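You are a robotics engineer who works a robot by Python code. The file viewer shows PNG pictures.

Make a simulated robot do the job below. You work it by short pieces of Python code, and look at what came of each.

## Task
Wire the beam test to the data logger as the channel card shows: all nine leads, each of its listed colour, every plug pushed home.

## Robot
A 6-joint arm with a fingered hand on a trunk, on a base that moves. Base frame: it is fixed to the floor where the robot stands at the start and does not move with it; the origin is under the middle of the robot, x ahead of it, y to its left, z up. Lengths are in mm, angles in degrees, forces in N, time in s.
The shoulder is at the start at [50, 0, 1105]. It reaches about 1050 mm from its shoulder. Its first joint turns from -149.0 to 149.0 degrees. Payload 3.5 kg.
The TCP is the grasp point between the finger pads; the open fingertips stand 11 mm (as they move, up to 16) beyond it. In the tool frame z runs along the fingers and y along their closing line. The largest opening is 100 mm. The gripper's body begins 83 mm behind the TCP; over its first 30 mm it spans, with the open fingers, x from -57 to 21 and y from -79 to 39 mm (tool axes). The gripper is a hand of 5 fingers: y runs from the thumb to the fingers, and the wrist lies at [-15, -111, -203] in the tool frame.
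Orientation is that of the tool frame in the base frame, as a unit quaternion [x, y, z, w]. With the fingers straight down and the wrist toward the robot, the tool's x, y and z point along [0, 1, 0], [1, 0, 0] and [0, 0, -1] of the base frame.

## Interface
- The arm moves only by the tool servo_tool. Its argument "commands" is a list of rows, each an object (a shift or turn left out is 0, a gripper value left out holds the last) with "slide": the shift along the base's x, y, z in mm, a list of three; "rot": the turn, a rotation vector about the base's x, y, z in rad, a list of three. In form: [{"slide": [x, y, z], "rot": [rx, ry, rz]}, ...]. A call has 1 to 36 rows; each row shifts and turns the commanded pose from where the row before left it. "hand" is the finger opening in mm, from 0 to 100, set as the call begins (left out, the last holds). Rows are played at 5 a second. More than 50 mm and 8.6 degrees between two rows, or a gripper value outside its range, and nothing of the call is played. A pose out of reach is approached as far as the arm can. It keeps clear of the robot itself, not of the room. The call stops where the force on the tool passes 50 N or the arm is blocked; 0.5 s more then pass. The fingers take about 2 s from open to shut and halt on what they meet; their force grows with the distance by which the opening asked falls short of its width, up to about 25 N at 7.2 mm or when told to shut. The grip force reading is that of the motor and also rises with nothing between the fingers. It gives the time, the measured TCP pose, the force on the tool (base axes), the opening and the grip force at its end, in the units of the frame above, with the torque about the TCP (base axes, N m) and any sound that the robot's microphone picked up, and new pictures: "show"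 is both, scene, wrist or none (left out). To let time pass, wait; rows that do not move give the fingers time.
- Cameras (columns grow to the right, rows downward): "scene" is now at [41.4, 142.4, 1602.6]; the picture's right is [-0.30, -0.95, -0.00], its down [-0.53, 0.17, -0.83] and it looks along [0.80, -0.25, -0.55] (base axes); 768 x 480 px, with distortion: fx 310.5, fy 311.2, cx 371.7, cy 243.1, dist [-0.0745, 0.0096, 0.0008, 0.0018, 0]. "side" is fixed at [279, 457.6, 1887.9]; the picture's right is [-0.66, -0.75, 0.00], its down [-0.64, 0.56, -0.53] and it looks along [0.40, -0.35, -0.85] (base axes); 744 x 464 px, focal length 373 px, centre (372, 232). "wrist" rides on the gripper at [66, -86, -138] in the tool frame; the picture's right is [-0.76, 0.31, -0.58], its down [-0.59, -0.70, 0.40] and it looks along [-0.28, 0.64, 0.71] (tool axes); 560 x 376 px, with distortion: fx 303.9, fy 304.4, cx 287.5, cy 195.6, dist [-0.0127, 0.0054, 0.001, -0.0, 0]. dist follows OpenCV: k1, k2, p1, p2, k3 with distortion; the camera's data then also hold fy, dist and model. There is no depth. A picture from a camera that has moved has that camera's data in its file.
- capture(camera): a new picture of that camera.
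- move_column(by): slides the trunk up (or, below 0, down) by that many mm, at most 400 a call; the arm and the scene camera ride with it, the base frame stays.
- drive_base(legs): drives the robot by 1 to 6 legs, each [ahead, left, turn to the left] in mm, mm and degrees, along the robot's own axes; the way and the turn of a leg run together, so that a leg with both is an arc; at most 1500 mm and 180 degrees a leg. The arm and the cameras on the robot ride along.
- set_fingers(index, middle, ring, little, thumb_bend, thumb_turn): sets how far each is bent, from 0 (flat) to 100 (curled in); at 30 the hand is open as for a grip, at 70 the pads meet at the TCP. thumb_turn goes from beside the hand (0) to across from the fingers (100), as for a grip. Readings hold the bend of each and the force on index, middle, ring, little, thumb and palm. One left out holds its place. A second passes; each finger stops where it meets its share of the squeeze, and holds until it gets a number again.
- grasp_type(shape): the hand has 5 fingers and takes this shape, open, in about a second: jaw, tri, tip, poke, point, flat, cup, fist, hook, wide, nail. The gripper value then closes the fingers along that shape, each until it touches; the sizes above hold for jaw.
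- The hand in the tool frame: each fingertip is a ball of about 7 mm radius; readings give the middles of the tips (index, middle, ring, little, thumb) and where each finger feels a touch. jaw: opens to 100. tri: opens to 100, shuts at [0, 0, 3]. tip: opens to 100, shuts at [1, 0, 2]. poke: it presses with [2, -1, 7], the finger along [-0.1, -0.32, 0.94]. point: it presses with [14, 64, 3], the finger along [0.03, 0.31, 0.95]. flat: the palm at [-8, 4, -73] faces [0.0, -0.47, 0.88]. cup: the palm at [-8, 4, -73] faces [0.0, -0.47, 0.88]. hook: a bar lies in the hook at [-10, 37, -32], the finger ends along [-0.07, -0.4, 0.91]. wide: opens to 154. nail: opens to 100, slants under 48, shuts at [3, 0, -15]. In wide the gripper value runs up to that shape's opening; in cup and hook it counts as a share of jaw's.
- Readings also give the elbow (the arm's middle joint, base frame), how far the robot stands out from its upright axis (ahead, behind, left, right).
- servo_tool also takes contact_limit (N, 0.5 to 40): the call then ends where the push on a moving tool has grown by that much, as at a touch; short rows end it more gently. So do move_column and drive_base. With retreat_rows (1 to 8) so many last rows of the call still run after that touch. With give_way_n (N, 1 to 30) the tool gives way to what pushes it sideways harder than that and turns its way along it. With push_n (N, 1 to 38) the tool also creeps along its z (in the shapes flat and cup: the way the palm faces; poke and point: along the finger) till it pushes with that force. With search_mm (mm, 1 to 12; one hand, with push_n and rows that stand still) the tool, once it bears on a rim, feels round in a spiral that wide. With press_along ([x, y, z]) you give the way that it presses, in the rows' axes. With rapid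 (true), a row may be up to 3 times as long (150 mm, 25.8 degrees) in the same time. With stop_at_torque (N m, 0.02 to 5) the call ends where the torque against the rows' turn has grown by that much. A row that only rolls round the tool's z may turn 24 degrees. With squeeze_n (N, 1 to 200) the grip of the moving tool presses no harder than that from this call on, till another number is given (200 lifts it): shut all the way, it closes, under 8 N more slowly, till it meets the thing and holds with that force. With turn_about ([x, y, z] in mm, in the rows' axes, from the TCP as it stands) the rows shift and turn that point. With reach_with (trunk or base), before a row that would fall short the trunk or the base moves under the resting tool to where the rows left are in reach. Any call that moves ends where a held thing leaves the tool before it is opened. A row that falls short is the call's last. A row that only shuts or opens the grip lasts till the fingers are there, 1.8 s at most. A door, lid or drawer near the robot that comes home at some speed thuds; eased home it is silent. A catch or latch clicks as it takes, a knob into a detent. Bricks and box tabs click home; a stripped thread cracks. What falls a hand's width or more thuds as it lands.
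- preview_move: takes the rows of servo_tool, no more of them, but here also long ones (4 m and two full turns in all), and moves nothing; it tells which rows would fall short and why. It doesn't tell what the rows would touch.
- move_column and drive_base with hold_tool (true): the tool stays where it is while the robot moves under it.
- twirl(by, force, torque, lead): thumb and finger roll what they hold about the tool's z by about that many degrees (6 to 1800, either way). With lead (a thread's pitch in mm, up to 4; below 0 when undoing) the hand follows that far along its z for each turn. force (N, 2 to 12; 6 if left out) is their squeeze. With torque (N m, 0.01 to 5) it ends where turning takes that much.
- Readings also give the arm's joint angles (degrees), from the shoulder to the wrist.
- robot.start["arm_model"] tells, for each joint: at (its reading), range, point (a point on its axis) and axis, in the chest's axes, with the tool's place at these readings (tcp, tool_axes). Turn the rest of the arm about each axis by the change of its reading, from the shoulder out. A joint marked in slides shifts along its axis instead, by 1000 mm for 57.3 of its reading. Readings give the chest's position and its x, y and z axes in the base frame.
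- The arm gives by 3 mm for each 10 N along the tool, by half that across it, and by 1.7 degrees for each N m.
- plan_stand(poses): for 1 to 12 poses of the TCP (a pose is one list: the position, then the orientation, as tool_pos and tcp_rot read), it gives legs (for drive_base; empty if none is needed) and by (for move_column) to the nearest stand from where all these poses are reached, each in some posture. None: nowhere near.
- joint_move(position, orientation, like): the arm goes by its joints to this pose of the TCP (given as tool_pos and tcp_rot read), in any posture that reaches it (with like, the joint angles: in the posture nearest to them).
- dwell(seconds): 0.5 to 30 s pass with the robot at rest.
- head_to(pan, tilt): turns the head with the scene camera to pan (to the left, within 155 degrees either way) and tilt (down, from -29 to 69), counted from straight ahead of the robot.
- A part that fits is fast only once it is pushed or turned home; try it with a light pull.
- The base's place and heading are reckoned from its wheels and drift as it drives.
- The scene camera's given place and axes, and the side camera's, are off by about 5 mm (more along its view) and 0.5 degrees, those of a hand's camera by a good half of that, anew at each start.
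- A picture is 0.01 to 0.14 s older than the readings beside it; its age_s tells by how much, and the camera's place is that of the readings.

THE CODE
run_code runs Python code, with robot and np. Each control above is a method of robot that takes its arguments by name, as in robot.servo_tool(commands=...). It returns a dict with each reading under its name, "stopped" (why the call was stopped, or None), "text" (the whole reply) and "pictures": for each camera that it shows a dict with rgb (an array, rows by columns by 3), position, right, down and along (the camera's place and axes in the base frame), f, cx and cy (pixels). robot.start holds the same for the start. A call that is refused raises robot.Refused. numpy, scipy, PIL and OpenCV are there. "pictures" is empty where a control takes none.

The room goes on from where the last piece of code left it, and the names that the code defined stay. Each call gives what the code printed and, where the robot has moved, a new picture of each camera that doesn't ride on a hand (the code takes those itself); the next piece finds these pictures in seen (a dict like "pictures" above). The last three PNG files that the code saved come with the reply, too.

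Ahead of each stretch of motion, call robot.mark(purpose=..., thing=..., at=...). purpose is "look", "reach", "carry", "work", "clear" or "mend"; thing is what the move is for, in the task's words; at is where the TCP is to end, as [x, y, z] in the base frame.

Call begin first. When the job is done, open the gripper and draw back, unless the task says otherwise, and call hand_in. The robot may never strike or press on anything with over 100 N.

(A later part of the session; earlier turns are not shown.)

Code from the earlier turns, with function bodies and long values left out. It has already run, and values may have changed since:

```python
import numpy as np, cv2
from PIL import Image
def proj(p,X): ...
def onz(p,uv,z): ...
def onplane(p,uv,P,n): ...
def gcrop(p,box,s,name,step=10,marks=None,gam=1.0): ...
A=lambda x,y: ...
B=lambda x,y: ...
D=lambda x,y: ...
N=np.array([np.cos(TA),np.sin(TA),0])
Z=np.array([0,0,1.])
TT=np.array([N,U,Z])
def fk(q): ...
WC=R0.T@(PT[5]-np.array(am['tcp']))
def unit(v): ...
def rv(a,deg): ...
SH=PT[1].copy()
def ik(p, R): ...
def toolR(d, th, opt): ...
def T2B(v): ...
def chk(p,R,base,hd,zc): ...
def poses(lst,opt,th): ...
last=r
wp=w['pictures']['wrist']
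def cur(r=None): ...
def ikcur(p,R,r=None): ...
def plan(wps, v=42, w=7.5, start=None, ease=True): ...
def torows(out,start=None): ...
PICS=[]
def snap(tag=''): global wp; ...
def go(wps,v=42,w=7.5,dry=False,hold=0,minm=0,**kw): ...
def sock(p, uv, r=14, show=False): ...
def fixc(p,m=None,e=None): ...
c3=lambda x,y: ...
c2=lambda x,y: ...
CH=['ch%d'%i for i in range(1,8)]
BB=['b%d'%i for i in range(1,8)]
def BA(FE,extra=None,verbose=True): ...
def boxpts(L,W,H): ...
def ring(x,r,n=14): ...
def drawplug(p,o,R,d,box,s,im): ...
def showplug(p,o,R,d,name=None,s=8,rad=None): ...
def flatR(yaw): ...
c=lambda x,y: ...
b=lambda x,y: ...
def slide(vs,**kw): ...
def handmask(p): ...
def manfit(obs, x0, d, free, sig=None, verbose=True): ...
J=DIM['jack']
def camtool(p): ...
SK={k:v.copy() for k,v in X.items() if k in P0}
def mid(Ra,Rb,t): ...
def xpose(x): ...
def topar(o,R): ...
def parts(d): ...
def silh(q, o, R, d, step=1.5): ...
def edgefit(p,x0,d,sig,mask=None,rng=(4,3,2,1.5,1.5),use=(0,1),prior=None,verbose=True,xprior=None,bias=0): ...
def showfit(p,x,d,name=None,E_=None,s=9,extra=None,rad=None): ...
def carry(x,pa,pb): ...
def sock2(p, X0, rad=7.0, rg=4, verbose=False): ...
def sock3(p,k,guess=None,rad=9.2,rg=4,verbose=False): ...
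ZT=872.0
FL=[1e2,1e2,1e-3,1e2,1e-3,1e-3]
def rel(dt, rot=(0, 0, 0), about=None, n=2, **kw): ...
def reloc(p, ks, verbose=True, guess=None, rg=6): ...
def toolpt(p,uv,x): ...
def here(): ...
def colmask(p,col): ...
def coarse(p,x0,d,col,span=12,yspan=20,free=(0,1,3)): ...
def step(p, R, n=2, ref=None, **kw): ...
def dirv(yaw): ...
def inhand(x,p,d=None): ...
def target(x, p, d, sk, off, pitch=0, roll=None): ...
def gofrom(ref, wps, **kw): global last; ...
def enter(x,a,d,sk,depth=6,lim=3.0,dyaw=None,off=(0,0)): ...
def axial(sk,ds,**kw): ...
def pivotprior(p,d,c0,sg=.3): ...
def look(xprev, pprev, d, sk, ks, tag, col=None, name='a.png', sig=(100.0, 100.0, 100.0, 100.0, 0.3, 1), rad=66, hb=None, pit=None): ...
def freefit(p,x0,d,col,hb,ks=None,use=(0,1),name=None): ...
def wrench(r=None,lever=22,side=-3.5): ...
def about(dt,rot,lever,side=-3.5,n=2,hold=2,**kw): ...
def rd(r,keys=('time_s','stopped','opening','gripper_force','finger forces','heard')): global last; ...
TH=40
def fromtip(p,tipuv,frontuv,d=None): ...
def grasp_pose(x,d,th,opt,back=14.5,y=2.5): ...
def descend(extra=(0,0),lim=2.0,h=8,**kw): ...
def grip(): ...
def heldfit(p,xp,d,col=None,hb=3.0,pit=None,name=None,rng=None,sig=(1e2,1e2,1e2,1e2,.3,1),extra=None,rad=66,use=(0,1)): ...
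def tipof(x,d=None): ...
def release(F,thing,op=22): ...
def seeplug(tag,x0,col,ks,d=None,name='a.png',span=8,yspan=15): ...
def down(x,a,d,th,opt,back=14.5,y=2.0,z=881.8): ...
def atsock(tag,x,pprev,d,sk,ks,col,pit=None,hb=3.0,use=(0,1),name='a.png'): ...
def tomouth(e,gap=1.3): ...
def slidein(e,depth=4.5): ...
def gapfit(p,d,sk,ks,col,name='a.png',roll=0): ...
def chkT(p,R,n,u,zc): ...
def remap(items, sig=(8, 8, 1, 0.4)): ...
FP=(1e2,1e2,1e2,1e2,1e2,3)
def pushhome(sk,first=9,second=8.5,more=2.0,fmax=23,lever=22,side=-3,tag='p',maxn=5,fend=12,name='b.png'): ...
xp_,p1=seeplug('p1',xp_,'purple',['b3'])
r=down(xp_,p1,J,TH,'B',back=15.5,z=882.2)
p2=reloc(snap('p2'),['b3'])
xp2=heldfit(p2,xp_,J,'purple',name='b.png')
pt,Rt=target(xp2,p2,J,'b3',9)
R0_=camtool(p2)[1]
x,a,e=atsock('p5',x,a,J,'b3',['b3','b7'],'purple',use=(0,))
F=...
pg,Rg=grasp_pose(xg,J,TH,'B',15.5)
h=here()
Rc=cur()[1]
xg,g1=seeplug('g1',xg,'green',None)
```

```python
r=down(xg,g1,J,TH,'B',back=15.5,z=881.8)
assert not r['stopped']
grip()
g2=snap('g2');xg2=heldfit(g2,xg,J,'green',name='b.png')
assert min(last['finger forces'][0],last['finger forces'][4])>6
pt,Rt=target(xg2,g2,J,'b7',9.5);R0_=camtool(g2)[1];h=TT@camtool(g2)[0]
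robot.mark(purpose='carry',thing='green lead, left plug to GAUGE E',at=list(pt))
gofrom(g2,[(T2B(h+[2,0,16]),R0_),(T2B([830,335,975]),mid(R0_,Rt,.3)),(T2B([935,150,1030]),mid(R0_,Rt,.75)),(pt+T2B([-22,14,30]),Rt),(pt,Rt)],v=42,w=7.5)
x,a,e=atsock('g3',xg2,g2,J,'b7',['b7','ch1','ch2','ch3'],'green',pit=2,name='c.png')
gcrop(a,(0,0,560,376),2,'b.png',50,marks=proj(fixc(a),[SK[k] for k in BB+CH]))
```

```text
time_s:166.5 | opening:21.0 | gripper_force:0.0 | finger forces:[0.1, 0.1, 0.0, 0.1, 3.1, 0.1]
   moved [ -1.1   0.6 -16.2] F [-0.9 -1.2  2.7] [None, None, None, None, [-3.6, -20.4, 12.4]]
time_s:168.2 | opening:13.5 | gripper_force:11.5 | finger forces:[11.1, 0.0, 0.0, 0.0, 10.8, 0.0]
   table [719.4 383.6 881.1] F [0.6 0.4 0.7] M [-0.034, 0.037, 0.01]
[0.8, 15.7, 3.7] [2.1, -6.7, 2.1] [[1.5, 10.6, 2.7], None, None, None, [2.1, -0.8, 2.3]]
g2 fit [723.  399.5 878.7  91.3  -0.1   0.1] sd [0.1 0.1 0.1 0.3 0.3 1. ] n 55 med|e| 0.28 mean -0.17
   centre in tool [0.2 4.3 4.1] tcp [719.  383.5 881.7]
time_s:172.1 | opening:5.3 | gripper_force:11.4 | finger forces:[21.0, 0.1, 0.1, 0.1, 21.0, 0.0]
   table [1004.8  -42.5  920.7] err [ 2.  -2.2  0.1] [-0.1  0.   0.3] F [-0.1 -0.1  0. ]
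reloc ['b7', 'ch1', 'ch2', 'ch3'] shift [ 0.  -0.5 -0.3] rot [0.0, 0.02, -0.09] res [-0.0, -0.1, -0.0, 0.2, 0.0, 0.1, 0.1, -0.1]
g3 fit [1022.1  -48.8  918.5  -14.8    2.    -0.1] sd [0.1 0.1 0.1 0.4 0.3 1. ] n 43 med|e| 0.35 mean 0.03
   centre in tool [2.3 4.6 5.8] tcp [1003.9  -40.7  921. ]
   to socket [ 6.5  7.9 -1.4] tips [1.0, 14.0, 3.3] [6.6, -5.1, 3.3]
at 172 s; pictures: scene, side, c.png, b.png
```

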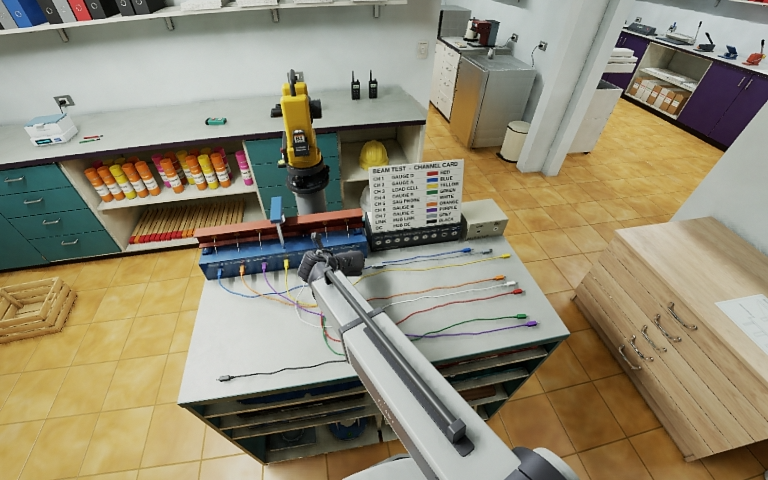

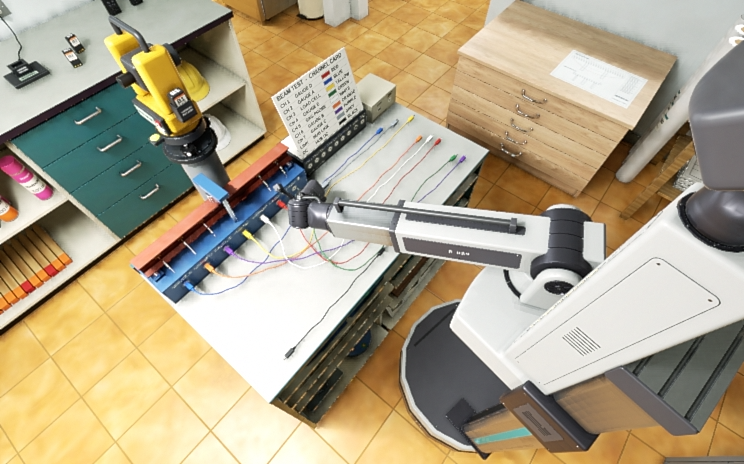

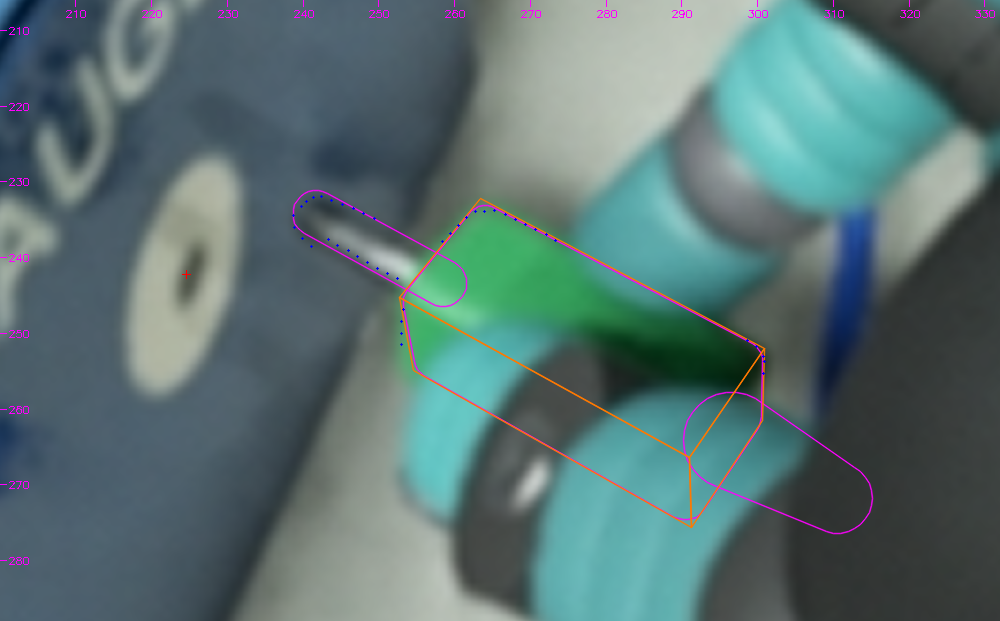

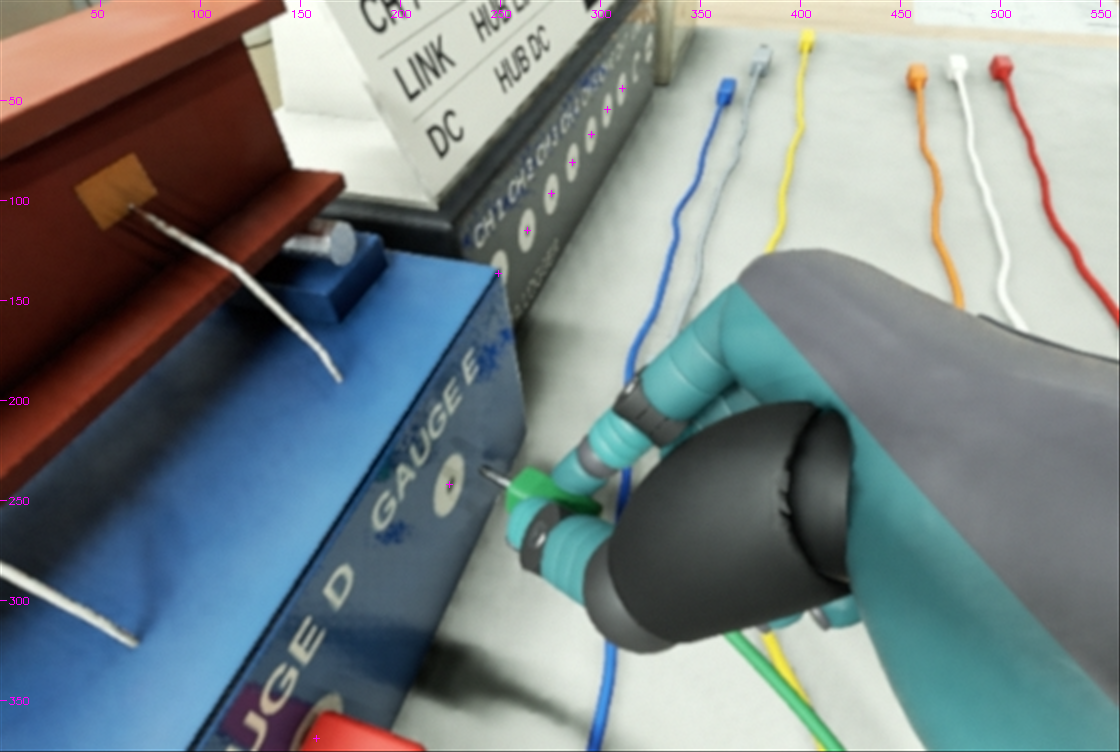

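```python
r=robot.dwell(seconds=0.8);rd(r)
x,a,e=atsock('g4',x,a,J,'b7',['b7','ch2','ch3'],'green',pit=2)
```

```text
time_s:172.9 | opening:5.7 | gripper_force:11.7 | finger forces:[10.5, 0.0, 0.0, 0.1, 10.5, 0.0]
reloc ['b7', 'ch2', 'ch3'] shift [-0.1 -0.7 -0.1] rot [0.01, 0.01, -0.09] res [-0.0, -0.0, -0.0, 0.2, 0.1, -0.1]
g4 fit [1020.1  -45.5  918.9   -4.7    1.9   -0.5] sd [0.1 0.1 0.1 0.4 0.3 1. ] n 49 med|e| 0.45 mean 0.31
   centre in tool [0.7 3.8 4.5] tcp [1003.6  -40.6  921.5]
   to socket [ 8.1  2.1 -1.8] tips [0.8, 15.6, 3.4] [2.0, -7.2, 2.6]
at 173 s; pictures: scene, side, a.png
```

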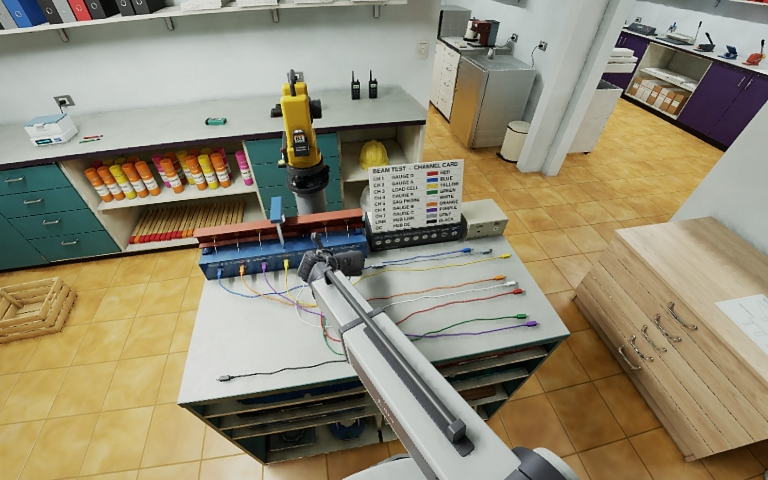

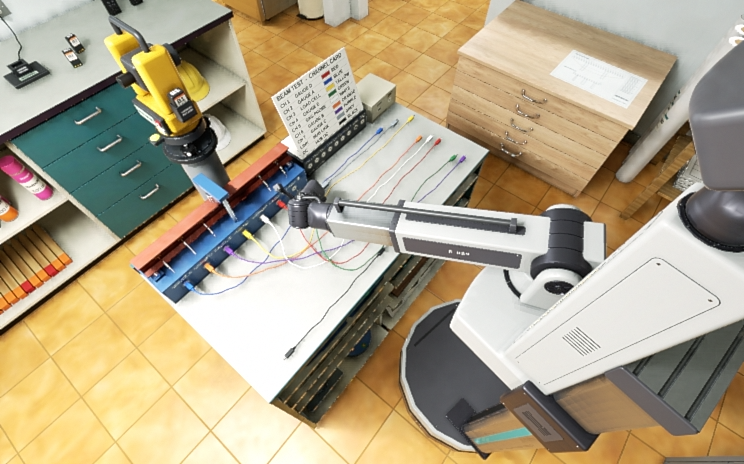

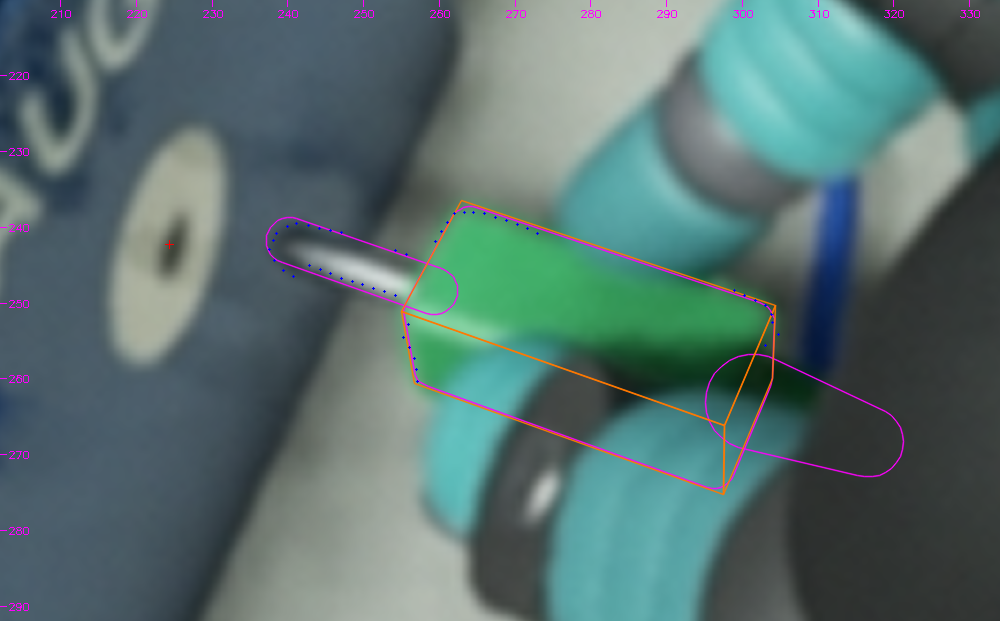

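```python
robot.mark(purpose='work',thing='green plug into GAUGE E',at=list(pt+N*22))
tomouth(e+[0,-.3,0],1.6)
x,a,e=atsock('g5',x,a,J,'b7',['b7','ch2','ch3'],'green');heldfit(a,x,J,'green',sig=FP);gcrop(a,(210,220,320,280),9,'b.png',gam=.8)
```

```text
time_s:173.5 | opening:5.7 | gripper_force:11.4 | finger forces:[10.5, 0.0, 0.0, 0.1, 10.4, 0.1]
   table [1010.2  -38.6  918. ] F [ 0.3 -0.5 -0.4] M [0.006, -0.021, -0.04]
reloc ['b7', 'ch2', 'ch3'] shift [0.7 0.6 0.1] rot [0.03, 0.0, -0.11] res [-0.1, -0.0, 0.0, 0.1, 0.1, -0.1]
g5 fit [1027.   -41.3  915.6   -4.2    1.9   -0.4] sd [0.1 0.1 0.1 0.7 0.3 1. ] n 41 med|e| 0.36 mean -0.05
   centre in tool [0.8 3.6 4.6] tcp [1010.2  -36.7  918.2]
   to socket [ 1.3 -2.2  1.4] tips [0.8, 15.6, 3.4] [2.0, -7.2, 2.6]
g5 fit [1026.8  -40.5  916.8   -1.2    7.    -0.9] sd [0.2 0.3 0.5 1.4 2.  2.6] n 42 med|e| 0.3 mean -0.17
   centre in tool [0.7 3.6 4.5] tcp [1010.2  -36.7  918.2]
at 174 s; pictures: scene, side, a.png, b.png
```

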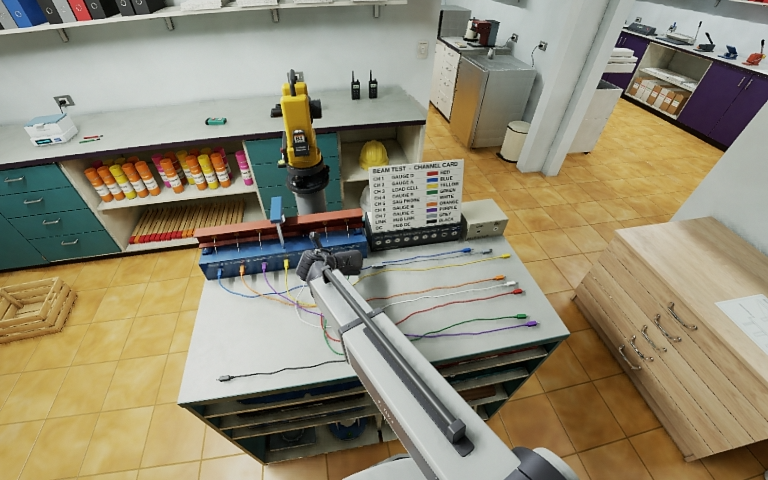

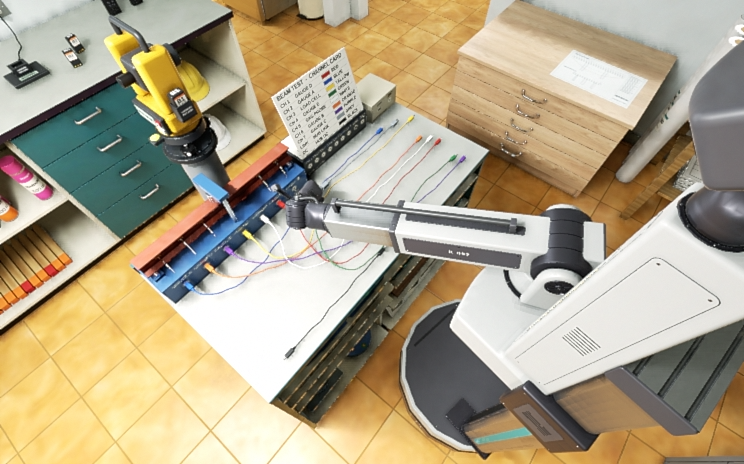

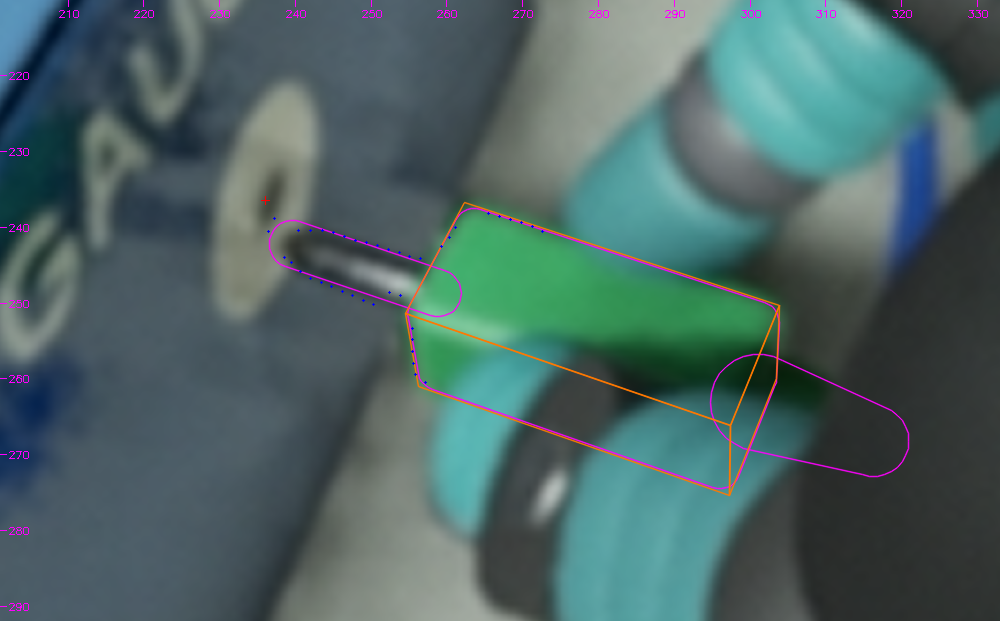

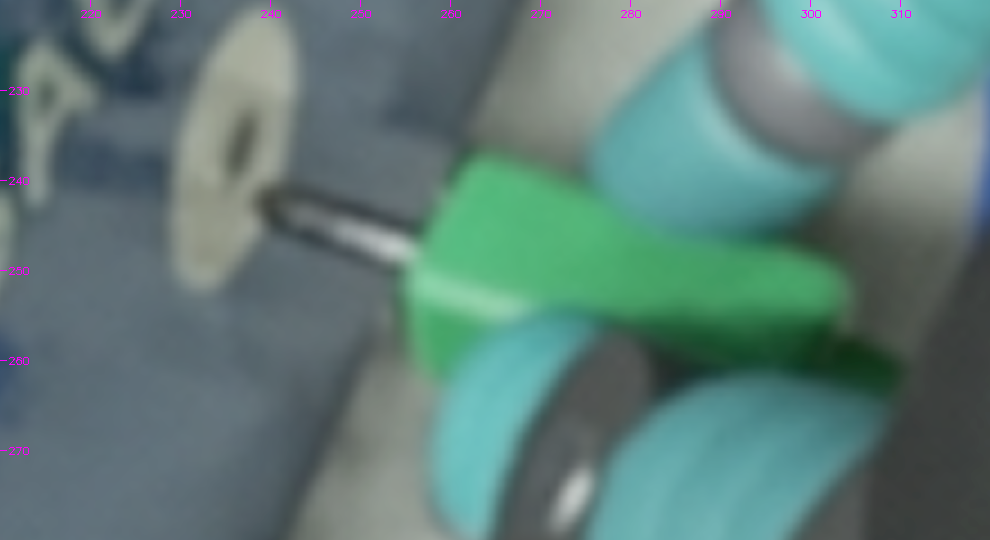

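```python
import inspect
print(x,e,here(),last['joint angles'],last['finger forces'],last['gripper_force'])
print([p.get('tag') for p in PICS])
```

```text
[1027.   -41.3  915.6   -4.2    1.9   -0.4] [ 1.3 -2.2  1.4] [1010.2  -38.6  918. ] [-31.5, 77.1, 0.0, 8.9, -54.1, -67.0, 143.3] [10.5, 0.0, 0.0, 0.1, 10.4, 0.1] 11.4
['t1', 't2', 't3', 'y1', 'y2', 'y3', 'y4', 'y5', 'y6', 'y7', 'y8', 'y9', 'y10', 'y11', 'bl1', 'bl2', 'bl3', 'bl4', 'bl5', 'bl6', 'bl7', 'bl8', 'bl9', 'bl10', 'bl11', 'bl12', 'bl13', 'bl14', 'bl15', 'bl16', 'bl17', 'bl18', 'bl19', 'bl20', 'bl21', 'bl21', 'bl22', 'bl22', 'o1', 'w1', 'w2', 'w3', 'w4', 'w5', 'w6', 'w7', 'w8', 'p', 'p', 'o2', 'o3', 'o4', 'o5', 'o6', 'p', 'p', 'o7', 'd1', 'r1', 'r2', 'r3', 'r4', 'r5', 'r6', 'p', 'p', 'p1', 'p2', 'p3', 'p4', 'p5', 'p', 'p', 'g1', 'g2', 'g3', 'g4', 'g5']
at 174 s; pictures: none, as the robot has not moved
```

```python
robot.mark(purpose='carry',thing='green lead, left plug',at=list(cur()[0]+T2B([19,-2.4,.7])))
slide([[0,-1.2,.35],[0,-1.2,.35]])
x,a,e=atsock('g6',x,a,J,'b7',['b7','ch2','ch3'],'green')
```

```text
time_s:174.3 | opening:5.7 | gripper_force:11.3 | finger forces:[10.6, 0.1, 0.1, 0.0, 10.6, 0.1]
   table [1009.3  -40.2  920.2] F [0.4 0.9 0.1] M [0.023, 0.016, -0.02]
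reloc ['b7', 'ch2', 'ch3'] shift [ 0.3  0.8 -0.1] rot [0.05, 0.01, -0.17] res [-0.1, -0.0, 0.0, 0.0, 0.1, -0.0]
g6 fit [1027.1  -43.4  916.8   -3.8    2.    -0.2] sd [0.1 0.1 0.1 0.4 0.3 1. ] n 49 med|e| 0.29 mean -0.05
   centre in tool [0.8 3.8 4.6] tcp [1010.3  -38.7  919.3]
   to socket [ 1.1 -0.2  0.2] tips [0.8, 15.6, 3.4] [2.0, -7.2, 2.6]
at 174 s; pictures: scene, side, a.png
```

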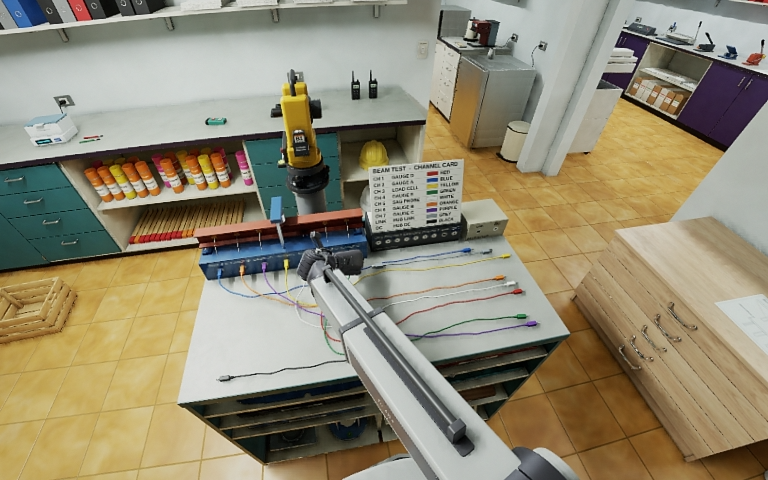

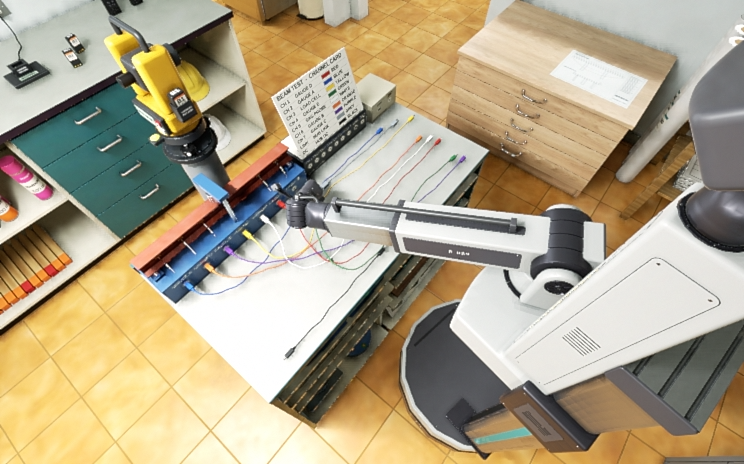

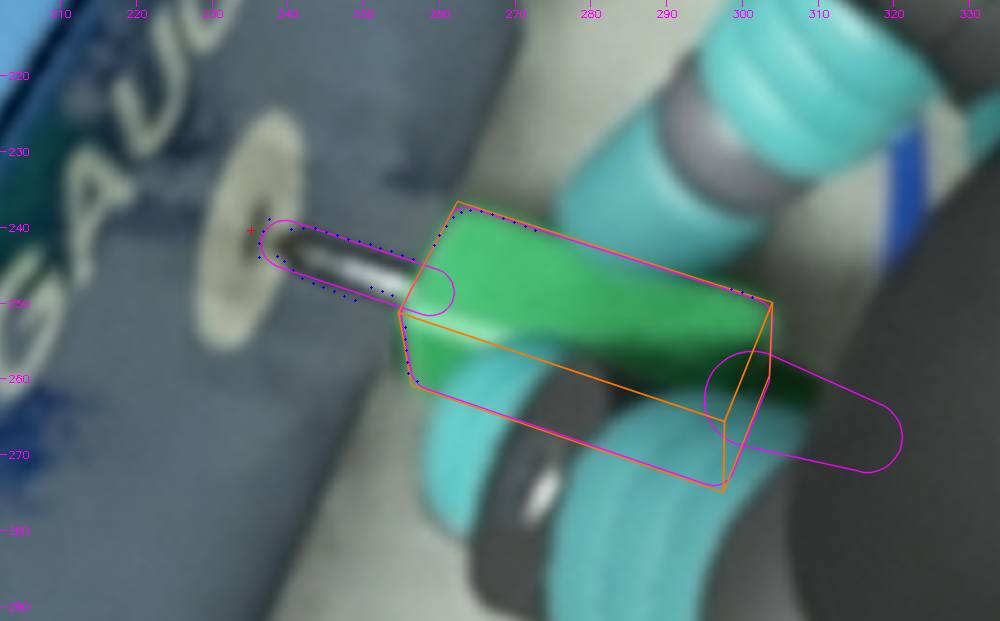

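```python
robot.mark(purpose='work',thing='green lead, left plug',at=list(cur()[0]+T2B([17,0,0])))
slidein(e*[1,1,0])
x,a,e=atsock('g7',x,a,J,'b7',['b7','ch2','ch3'],'green',use=(0,))
```

```text
time_s:175.4 | opening:5.7 | gripper_force:11.3 | finger forces:[10.5, 0.0, 0.0, 0.0, 10.8, 0.0]
   table [1014.7  -40.5  919.3] F [-0.6  1.5 -0.2] M [0.023, 0.016, -0.01]
reloc ['b7', 'ch2', 'ch3'] shift [ 1.2  1.6 -1.3] rot [0.06, 0.01, -0.03] res [-0.0, -0.0, -0.0, 0.1, 0.1, -0.1]
g7 fit [1031.6  -44.1  916.7   -6.     2.    -0. ] sd [0.1 0.3 0.1 2.7 0.3 1. ] n 17 med|e| 0.17 mean -0.08
   centre in tool [0.6 3.4 4.4] tcp [1015.2  -39.3  919.2]
   to socket [-3.3  1.1  0.4] tips [0.8, 15.6, 3.4] [2.0, -7.2, 2.6]
at 175 s; pictures: scene, side, a.png
```

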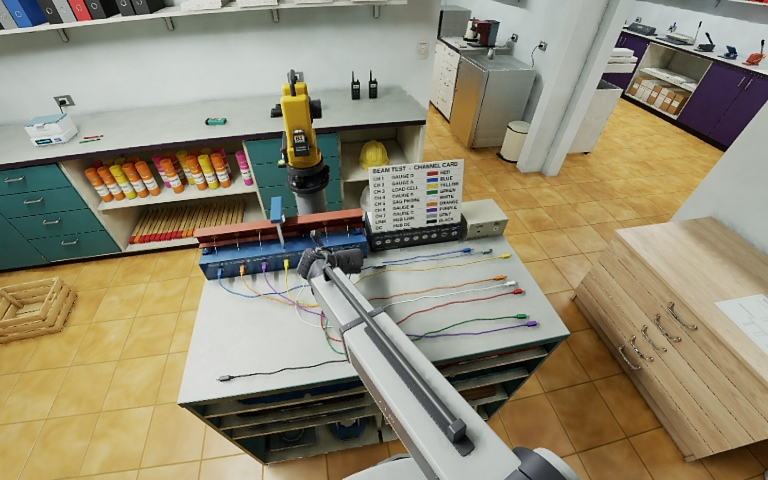

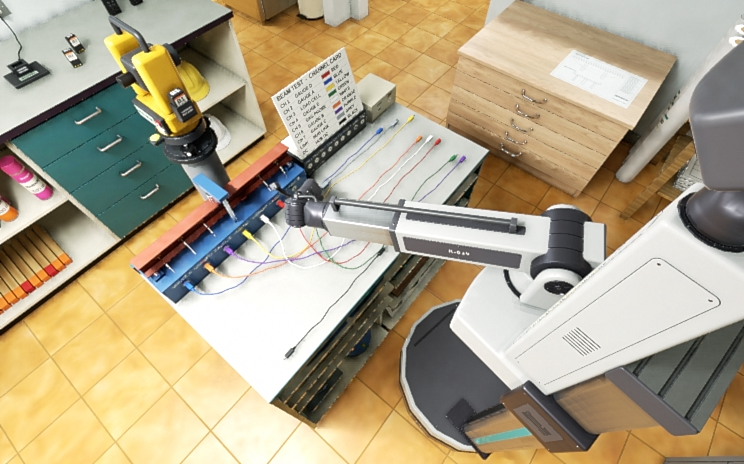

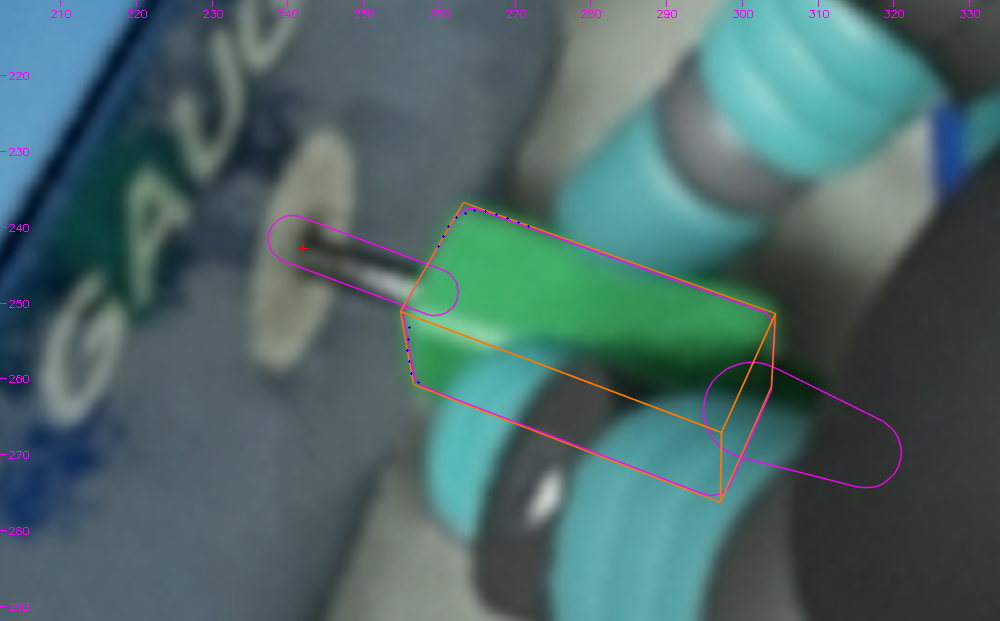

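```python
ok,F=pushhome('b7',maxn=3);print(ok,F)
gapfit(wp,J,'b7',['ch2','ch3'],'green')
```

```text
time_s:176.6 | opening:5.9 | gripper_force:24.3 | finger forces:[24.7, 0.0, 0.0, 0.0, 23.9, 0.0]
   F [-7.8 -0.9  1.5] couple at mouth [22. 31.  9.]
   tips [1.6, 13.8, 3.7] [0.8, -4.6, 2.0]
time_s:177.6 | opening:5.9 | gripper_force:25.2 | finger forces:[25.2, 0.1, 0.1, 0.1, 24.7, 0.0] | heard:snap
   F [-13.2  -1.7   1.4] couple at mouth [ 33.   2. -49.]
   tips [1.3, 15.6, 4.3] [-0.4, -5.0, 2.0]
True [-13.2  -1.7   1.4]
reloc ['ch2', 'ch3'] shift [-0.6  0.7 -1.1] rot [0.03, 0.02, -0.01] res [-0.0, 0.0, 0.0, -0.0]
p fit [1042.6  -44.8  917.5   -0.5    0.4    1.8] sd [0.2 0.5 0.2 2.4 1.5 5.4] n 9 med|e| 0.24 mean -0.01
   gap b7 0.1 side -0.2
at 178 s; pictures: scene, side, b.png, a.png
```

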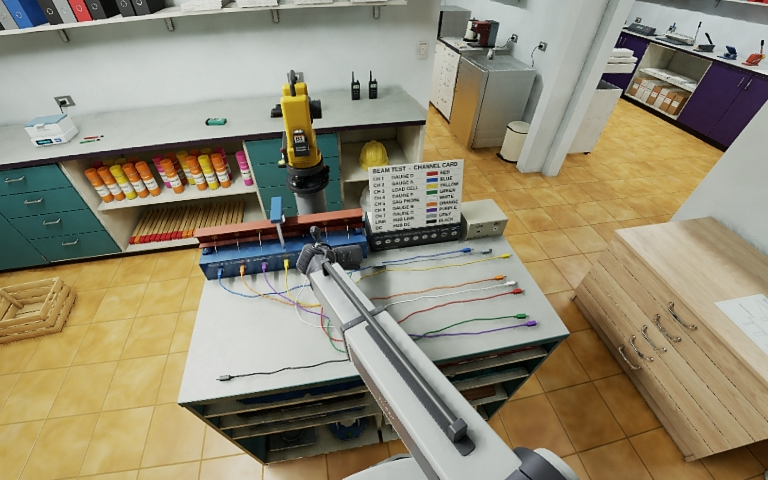

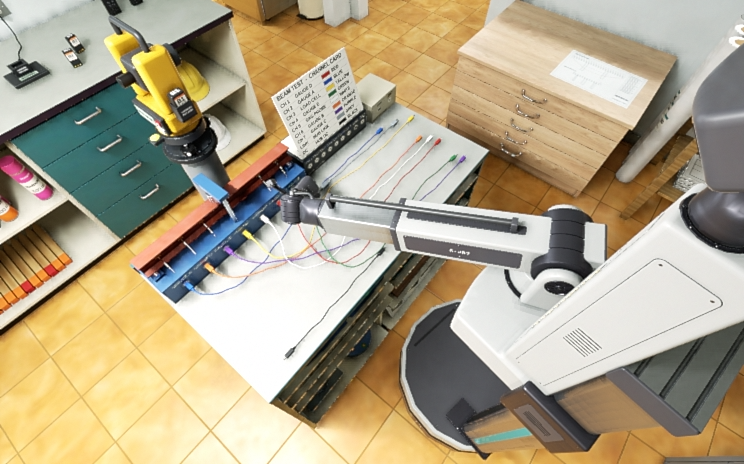

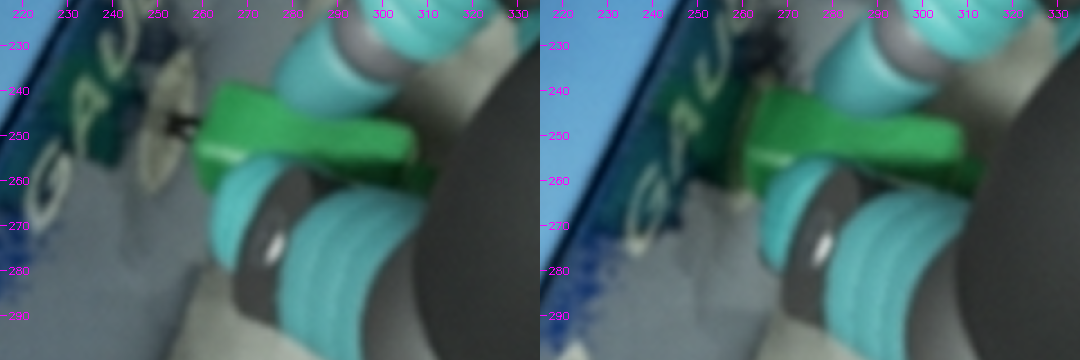

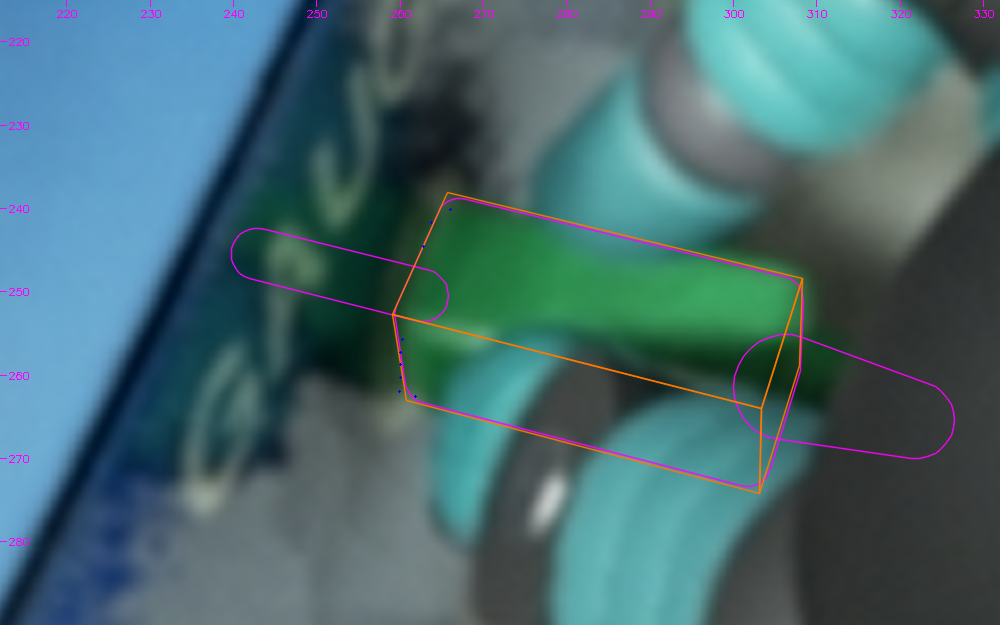

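```python
for p in PICS[-45:]:
    r=p['r']
    if r.get('touch'): print(p['tag'],r['touch'],r['fingertips'][0],r['fingertips'][4])
print(last['text'])
gcrop(wp,(0,0,560,376),1.8,'a.png',step=40);
```

```text
bl22 [[0.1, 10.8, 2.9], None, None, None, [-1.1, 0.0, 0.6]] [1.1, 14.9, 3.4] [-1.9, -5.8, 0.1]
w2 [[2.0, 23.7, 11.3], None, None, None, None] [0.3, 18.9, 4.4] [-0.4, -20.3, 3.7]
w5 [[2.6, 8.7, 2.7], None, None, None, [1.3, -3.6, 1.5]] [2.1, 12.4, 3.3] [1.2, -8.7, 1.1]
w6 [[1.3, 9.4, 3.3], None, None, None, [2.6, -3.1, 2.0]] [1.3, 13.1, 2.9] [2.4, -7.5, 2.2]
w7 [[1.0, 9.7, 3.1], None, None, None, [2.1, -2.9, 1.8]] [1.3, 13.1, 2.9] [2.4, -7.5, 2.2]
w8 [[3.5, 8.0, 3.1], None, None, None, [2.1, -4.0, 1.9]] [4.1, 11.6, 2.9] [2.0, -9.4, 2.6]
p [[1.0, 9.6, 3.4], None, None, None, [0.2, -2.6, 2.7]] [0.9, 12.4, 2.5] [0.1, -6.9, 1.8]
p [[0.9, 9.8, 3.1], None, None, None, [0.3, -2.3, 2.3]] [0.6, 14.2, 3.3] [-0.2, -7.6, 1.2]
o3 [[0.7, 8.2, 3.3], None, None, None, [1.2, -3.9, 3.2]] [1.4, 13.7, 2.7] [1.2, -9.0, 2.0]
o4 [[1.2, 7.0, 3.7], None, None, None, [1.9, -5.1, 2.7]] [0.6, 12.0, 2.8] [2.2, -10.1, 3.2]
o5 [[0.8, 7.4, 3.0], None, None, None, [2.1, -5.0, 2.8]] [0.6, 12.0, 2.8] [2.2, -10.1, 3.2]
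o6 [[1.9, 6.8, 3.0], None, None, None, [1.2, -5.0, 2.3]] [0.5, 10.3, 3.0] [1.0, -10.8, 3.0]
p [[0.4, 7.7, 2.9], None, None, None, [0.9, -4.3, 3.4]] [0.5, 10.3, 3.0] [0.2, -9.1, 3.7]
p [[1.2, 7.8, 3.6], None, None, None, [0.7, -3.6, 2.0]] [0.9, 12.6, 3.6] [0.4, -7.7, 2.2]
o7 [[1.1, 8.5, 2.5], None, None, None, [-0.7, -4.0, 2.1]] [0.9, 12.6, 3.6] [0.4, -7.7, 2.2]
r2 [[1.4, 9.7, 3.2], None, None, None, [1.1, -2.9, 3.5]] [2.5, 14.4, 3.0] [1.8, -8.1, 1.4]
r3 [[1.1, 8.6, 2.3], None, None, None, [2.9, -4.3, 2.7]] [1.0, 11.8, 3.0] [3.7, -7.8, 2.4]
r4 [[0.2, 7.5, 2.7], None, None, None, [1.7, -3.0, 2.1]] [1.1, 11.4, 1.5] [2.4, -10.2, 2.3]
r5 [[0.9, 8.9, 1.6], None, None, None, [1.3, -4.5, 1.5]] [1.1, 11.4, 1.5] [2.4, -10.2, 2.3]
r6 [[1.6, 8.1, 3.1], None, None, None, [2.0, -4.2, 1.6]] [1.1, 11.4, 1.5] [2.4, -10.2, 2.3]
p [[1.2, 8.1, 3.0], None, None, None, [0.9, -4.3, 1.0]] [1.4, 11.8, 3.1] [0.7, -8.4, 1.8]
p [[1.0, 9.0, 3.5], None, None, None, [0.2, -2.5, 2.2]] [1.4, 11.8, 3.1] [0.6, -8.0, 1.9]
p2 [[1.2, 9.3, 2.7], None, None, None, [1.1, -4.1, 3.8]] [1.2, 13.5, 2.8] [1.5, -8.4, 2.0]
p3 [[1.0, 8.1, 3.3], None, None, None, [1.9, -3.2, 2.5]] [1.2, 13.5, 2.8] [1.5, -8.4, 2.0]
p4 [[0.2, 8.2, 3.3], None, None, None, [2.5, -3.8, 2.6]] [1.7, 12.2, 3.1] [1.5, -8.4, 2.0]
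p5 [[0.6, 8.4, 2.4], None, None, None, [2.1, -4.9, 3.3]] [1.7, 12.2, 3.1] [1.5, -8.4, 2.0]
p [[0.9, 8.5, 3.2], None, None, None, [2.3, -3.3, 2.0]] [1.7, 12.2, 3.1] [2.4, -8.0, 2.3]
p [[0.7, 8.9, 3.7], None, None, None, [0.9, -2.3, 2.2]] [1.7, 12.2, 3.1] [1.0, -7.6, 2.5]
g2 [[1.5, 10.6, 2.7], None, None, None, [2.1, -0.8, 2.3]] [0.8, 15.7, 3.7] [2.1, -6.7, 2.1]
g3 [[2.2, 10.9, 3.2], None, None, None, [4.9, -0.8, 2.9]] [1.0, 14.0, 3.3] [6.6, -5.1, 3.3]
g4 [[1.3, 11.3, 2.5], None, None, None, [2.0, -1.5, 2.9]] [0.8, 15.6, 3.4] [2.0, -7.2, 2.6]
g5 [[0.6, 11.2, 3.5], None, None, None, [2.0, -1.5, 3.5]] [0.8, 15.6, 3.4] [2.0, -7.2, 2.6]
g6 [[0.1, 11.6, 3.4], None, None, None, [1.6, -1.3, 3.5]] [0.8, 15.6, 3.4] [2.0, -7.2, 2.6]
g7 [[0.7, 11.2, 2.6], None, None, None, [2.5, -1.4, 3.1]] [0.8, 15.6, 3.4] [2.0, -7.2, 2.6]
p [[1.1, 10.6, 2.7], None, None, None, [1.1, -0.9, 3.1]] [1.6, 13.8, 3.7] [0.8, -4.6, 2.0]
p [[0.8, 11.9, 3.4], None, None, None, [0.2, -1.0, 2.1]] [1.3, 15.6, 4.3] [-0.4, -5.0, 2.0]
time_s: 177.6
tool_pos: [1019.8, 146.4, 921.1]
tcp_rot: [0.937, 0.077, 0.34, -0.027]
force: [-12.7, -4.1, 1.4]
moment: [0.02, 0.02, -0.12]
opening: 5.9
gripper_force: 25.2
shape: tip
bend: [63.0, 100.0, 100.0, 100.0, 71.0, 100.0]
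finger forces: [25.2, 0.1, 0.1, 0.1, 24.7, 0.0]
fingertips: [[1.3, 15.6, 4.3], [-7.4, -15.2, -49.0], [-22.9, -19.1, -56.0], [-32.2, -17.0, -63.7], [-0.4, -5.0, 2.0]]
touch: [[0.8, 11.9, 3.4], -, -, -, [0.2, -1.0, 2.1]]
joint angles: [-30.7, 77.7, 0.0, 10.0, -53.9, -67.2, 142.4]
elbow: [777.6, 183.5, 1085.7]
joints allow a turn about the tool's z of: [50.0, -90.0]
trunk travel left (down, up): [-701.0, 9.0]
robot x, y, heading: [260.9, -91.8, -0.0]
stands out: [772.0, 339.0, 389.0, 310.0]
chest position: [259.6, -88.9, 1205.1]
chest axes: [[1.0, -0.0058, 0.0019], [0.0058, 1.0, -0.001], [-0.0019, 0.001, 1.0]]
head pan, tilt: [0.0, 45.0]
heard: snap
at 178 s; pictures: a.png
```

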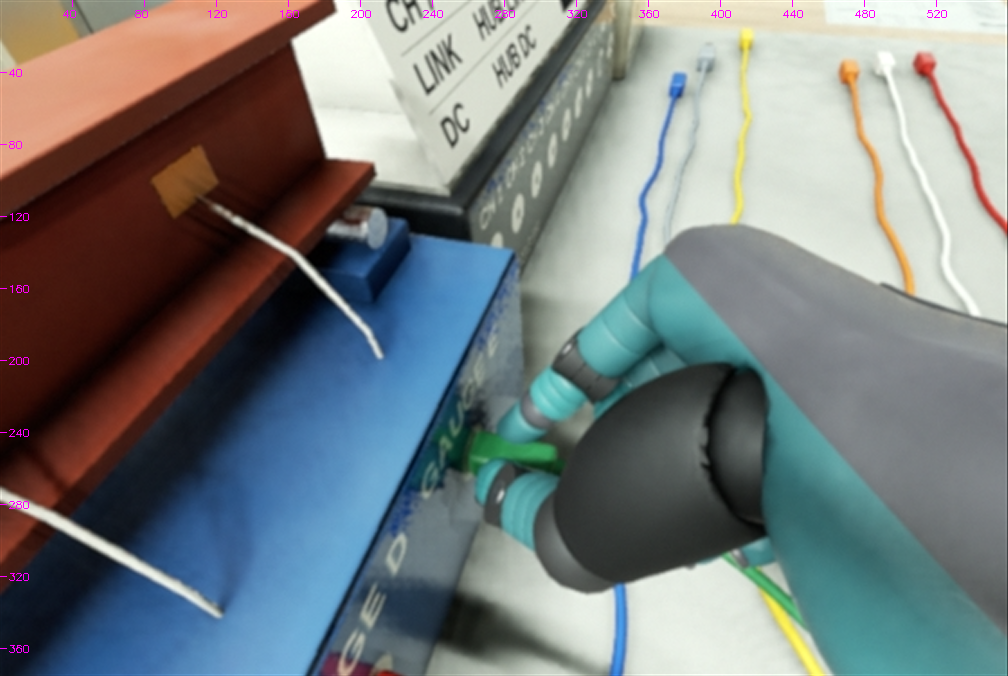

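```python
sc=robot.capture(camera='scene')['pictures']['scene'];sd_=robot.capture(camera='side')['pictures']['side']
im1=gcrop(sc,(440,235,560,335),7,None);im2=gcrop(sd_,(365,105,485,205),7,None)
Image.fromarray(np.hstack([im1,im2])).save('a.png')
gcrop(wp,(350,5,560,105),6,'b.png')
def both(p,R,r=None):
    r=r or last;Rc=np.array(r['chest axes']).T;c=np.array(r['chest position']);s,L=ik(Rc.T@(p-c),Rc.T@R);return [np.round(q).astype(int).tolist() for q in s],round(L)
for nm,(n,u) in dict(blueR=(1015,-455),greyR=(995,-525),yelR=(958,-577),orR=(870,-527),whR=(840,-543),redR=(805,-547),grR=(720,-512),purR=(695,-525),bkR=(685,-48)).items():
    for opt in 'AB':
        print(nm,opt,both(T2B([n,u+2,882]),toolR(dirv(-90),40,opt)))
for k in['ch1','ch4','ch7','dc']:
    for opt in 'AB': print(k,opt,both(SK[k]-N*14+Z*3,toolR(N,40,opt)))
print(WC,SH)
```

```text
blueR A ([[6, 76, 0, 10, 143, 32, 173], [6, 76, 0, 10, -37, -32, -7]], 663)
blueR B ([[0, 78, 0, 22, 138, 111, -1], [0, 78, 0, 22, -42, -111, 179]], 872)
greyR A ([[13, 76, 0, 11, 151, 28, 162], [13, 76, 0, 11, -29, -28, -18]], 668)
greyR B ([[5, 78, 0, 22, 136, 107, -5], [5, 78, 0, 22, -44, -107, 175]], 869)
yelR A ([[18, 76, 0, 10, 159, 26, 151], [18, 76, 0, 10, -21, -26, -29]], 658)
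yelR B ([[10, 78, 0, 21, 135, 104, -7], [10, 78, 0, 21, -45, -104, 173]], 851)
orR A ([[18, 73, 0, 5, 157, 24, 154], [18, 73, 0, 5, -23, -24, -26]], 561)
orR B ([[8, 76, 0, 16, 135, 104, -5], [8, 76, 0, 16, -45, -104, 175]], 754)
whR A ([[21, 73, 0, 4, 163, 22, 147], [21, 73, 0, 4, -17, -22, -33]], 544)
whR B ([[10, 76, 0, 14, 135, 103, -7], [10, 76, 0, 14, -45, -103, 173]], 732)
redR A ([[24, 72, 0, 2, 167, 21, 141], [24, 72, 0, 2, -13, -21, -39]], 518)
redR B ([[12, 75, 0, 13, 134, 101, -7], [12, 75, 0, 13, -46, -101, 173]], 702)
grR A ([[27, 68, 0, -3, 172, 16, 135], [27, 68, 0, -3, -8, -16, -45]], 434)
grR B ([[12, 73, 0, 8, 134, 100, -5], [12, 73, 0, 8, -46, -100, 175]], 613)
purR A ([[31, 68, 0, -3, -177, 16, 122], [31, 68, 0, -3, 3, -16, -58]], 424)
purR B ([[14, 73, 0, 7, 134, 98, -7], [14, 73, 0, 7, -46, -98, 173]], 596)
bkR A ([[-48, 66, 0, -5, 123, 66, -132], [-48, 66, 0, -5, -57, -66, 48]], 392)
bkR B ([[-36, 72, 0, 6, 166, 123, 37], [-36, 72, 0, 6, -14, -123, -143]], 589)
ch1 A ([[-1, 80, 0, 11, -128, 60, 46], [-1, 80, 0, 11, 52, -60, -134]], 668)
ch1 B ([[-21, 78, 0, 10, 127, 58, -45], [-21, 78, 0, 10, -53, -58, 135]], 648)
ch4 A ([[8, 80, 0, 12, -127, 67, 41], [8, 80, 0, 12, 53, -67, -139]], 692)
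ch4 B ([[-11, 77, 0, 9, 129, 51, -51], [-11, 77, 0, 9, -51, -51, 129]], 639)
ch7 A ([[16, 80, 0, 14, -127, 73, 37], [16, 80, 0, 14, 53, -73, -143]], 730)
ch7 B ([[-2, 77, 0, 9, 132, 44, -60], [-2, 77, 0, 9, -48, -44, 120]], 645)
dc A ([[21, 81, 0, 16, -127, 78, 34], [21, 81, 0, 16, 53, -78, -146]], 766)
dc B ([[5, 78, 0, 10, 136, 40, -67], [5, 78, 0, 10, -44, -40, 113]], 660)
[ -15.  -111.3 -202.9] [50.8  0.2  0.3]
at 178 s; pictures: a.png, b.png
```

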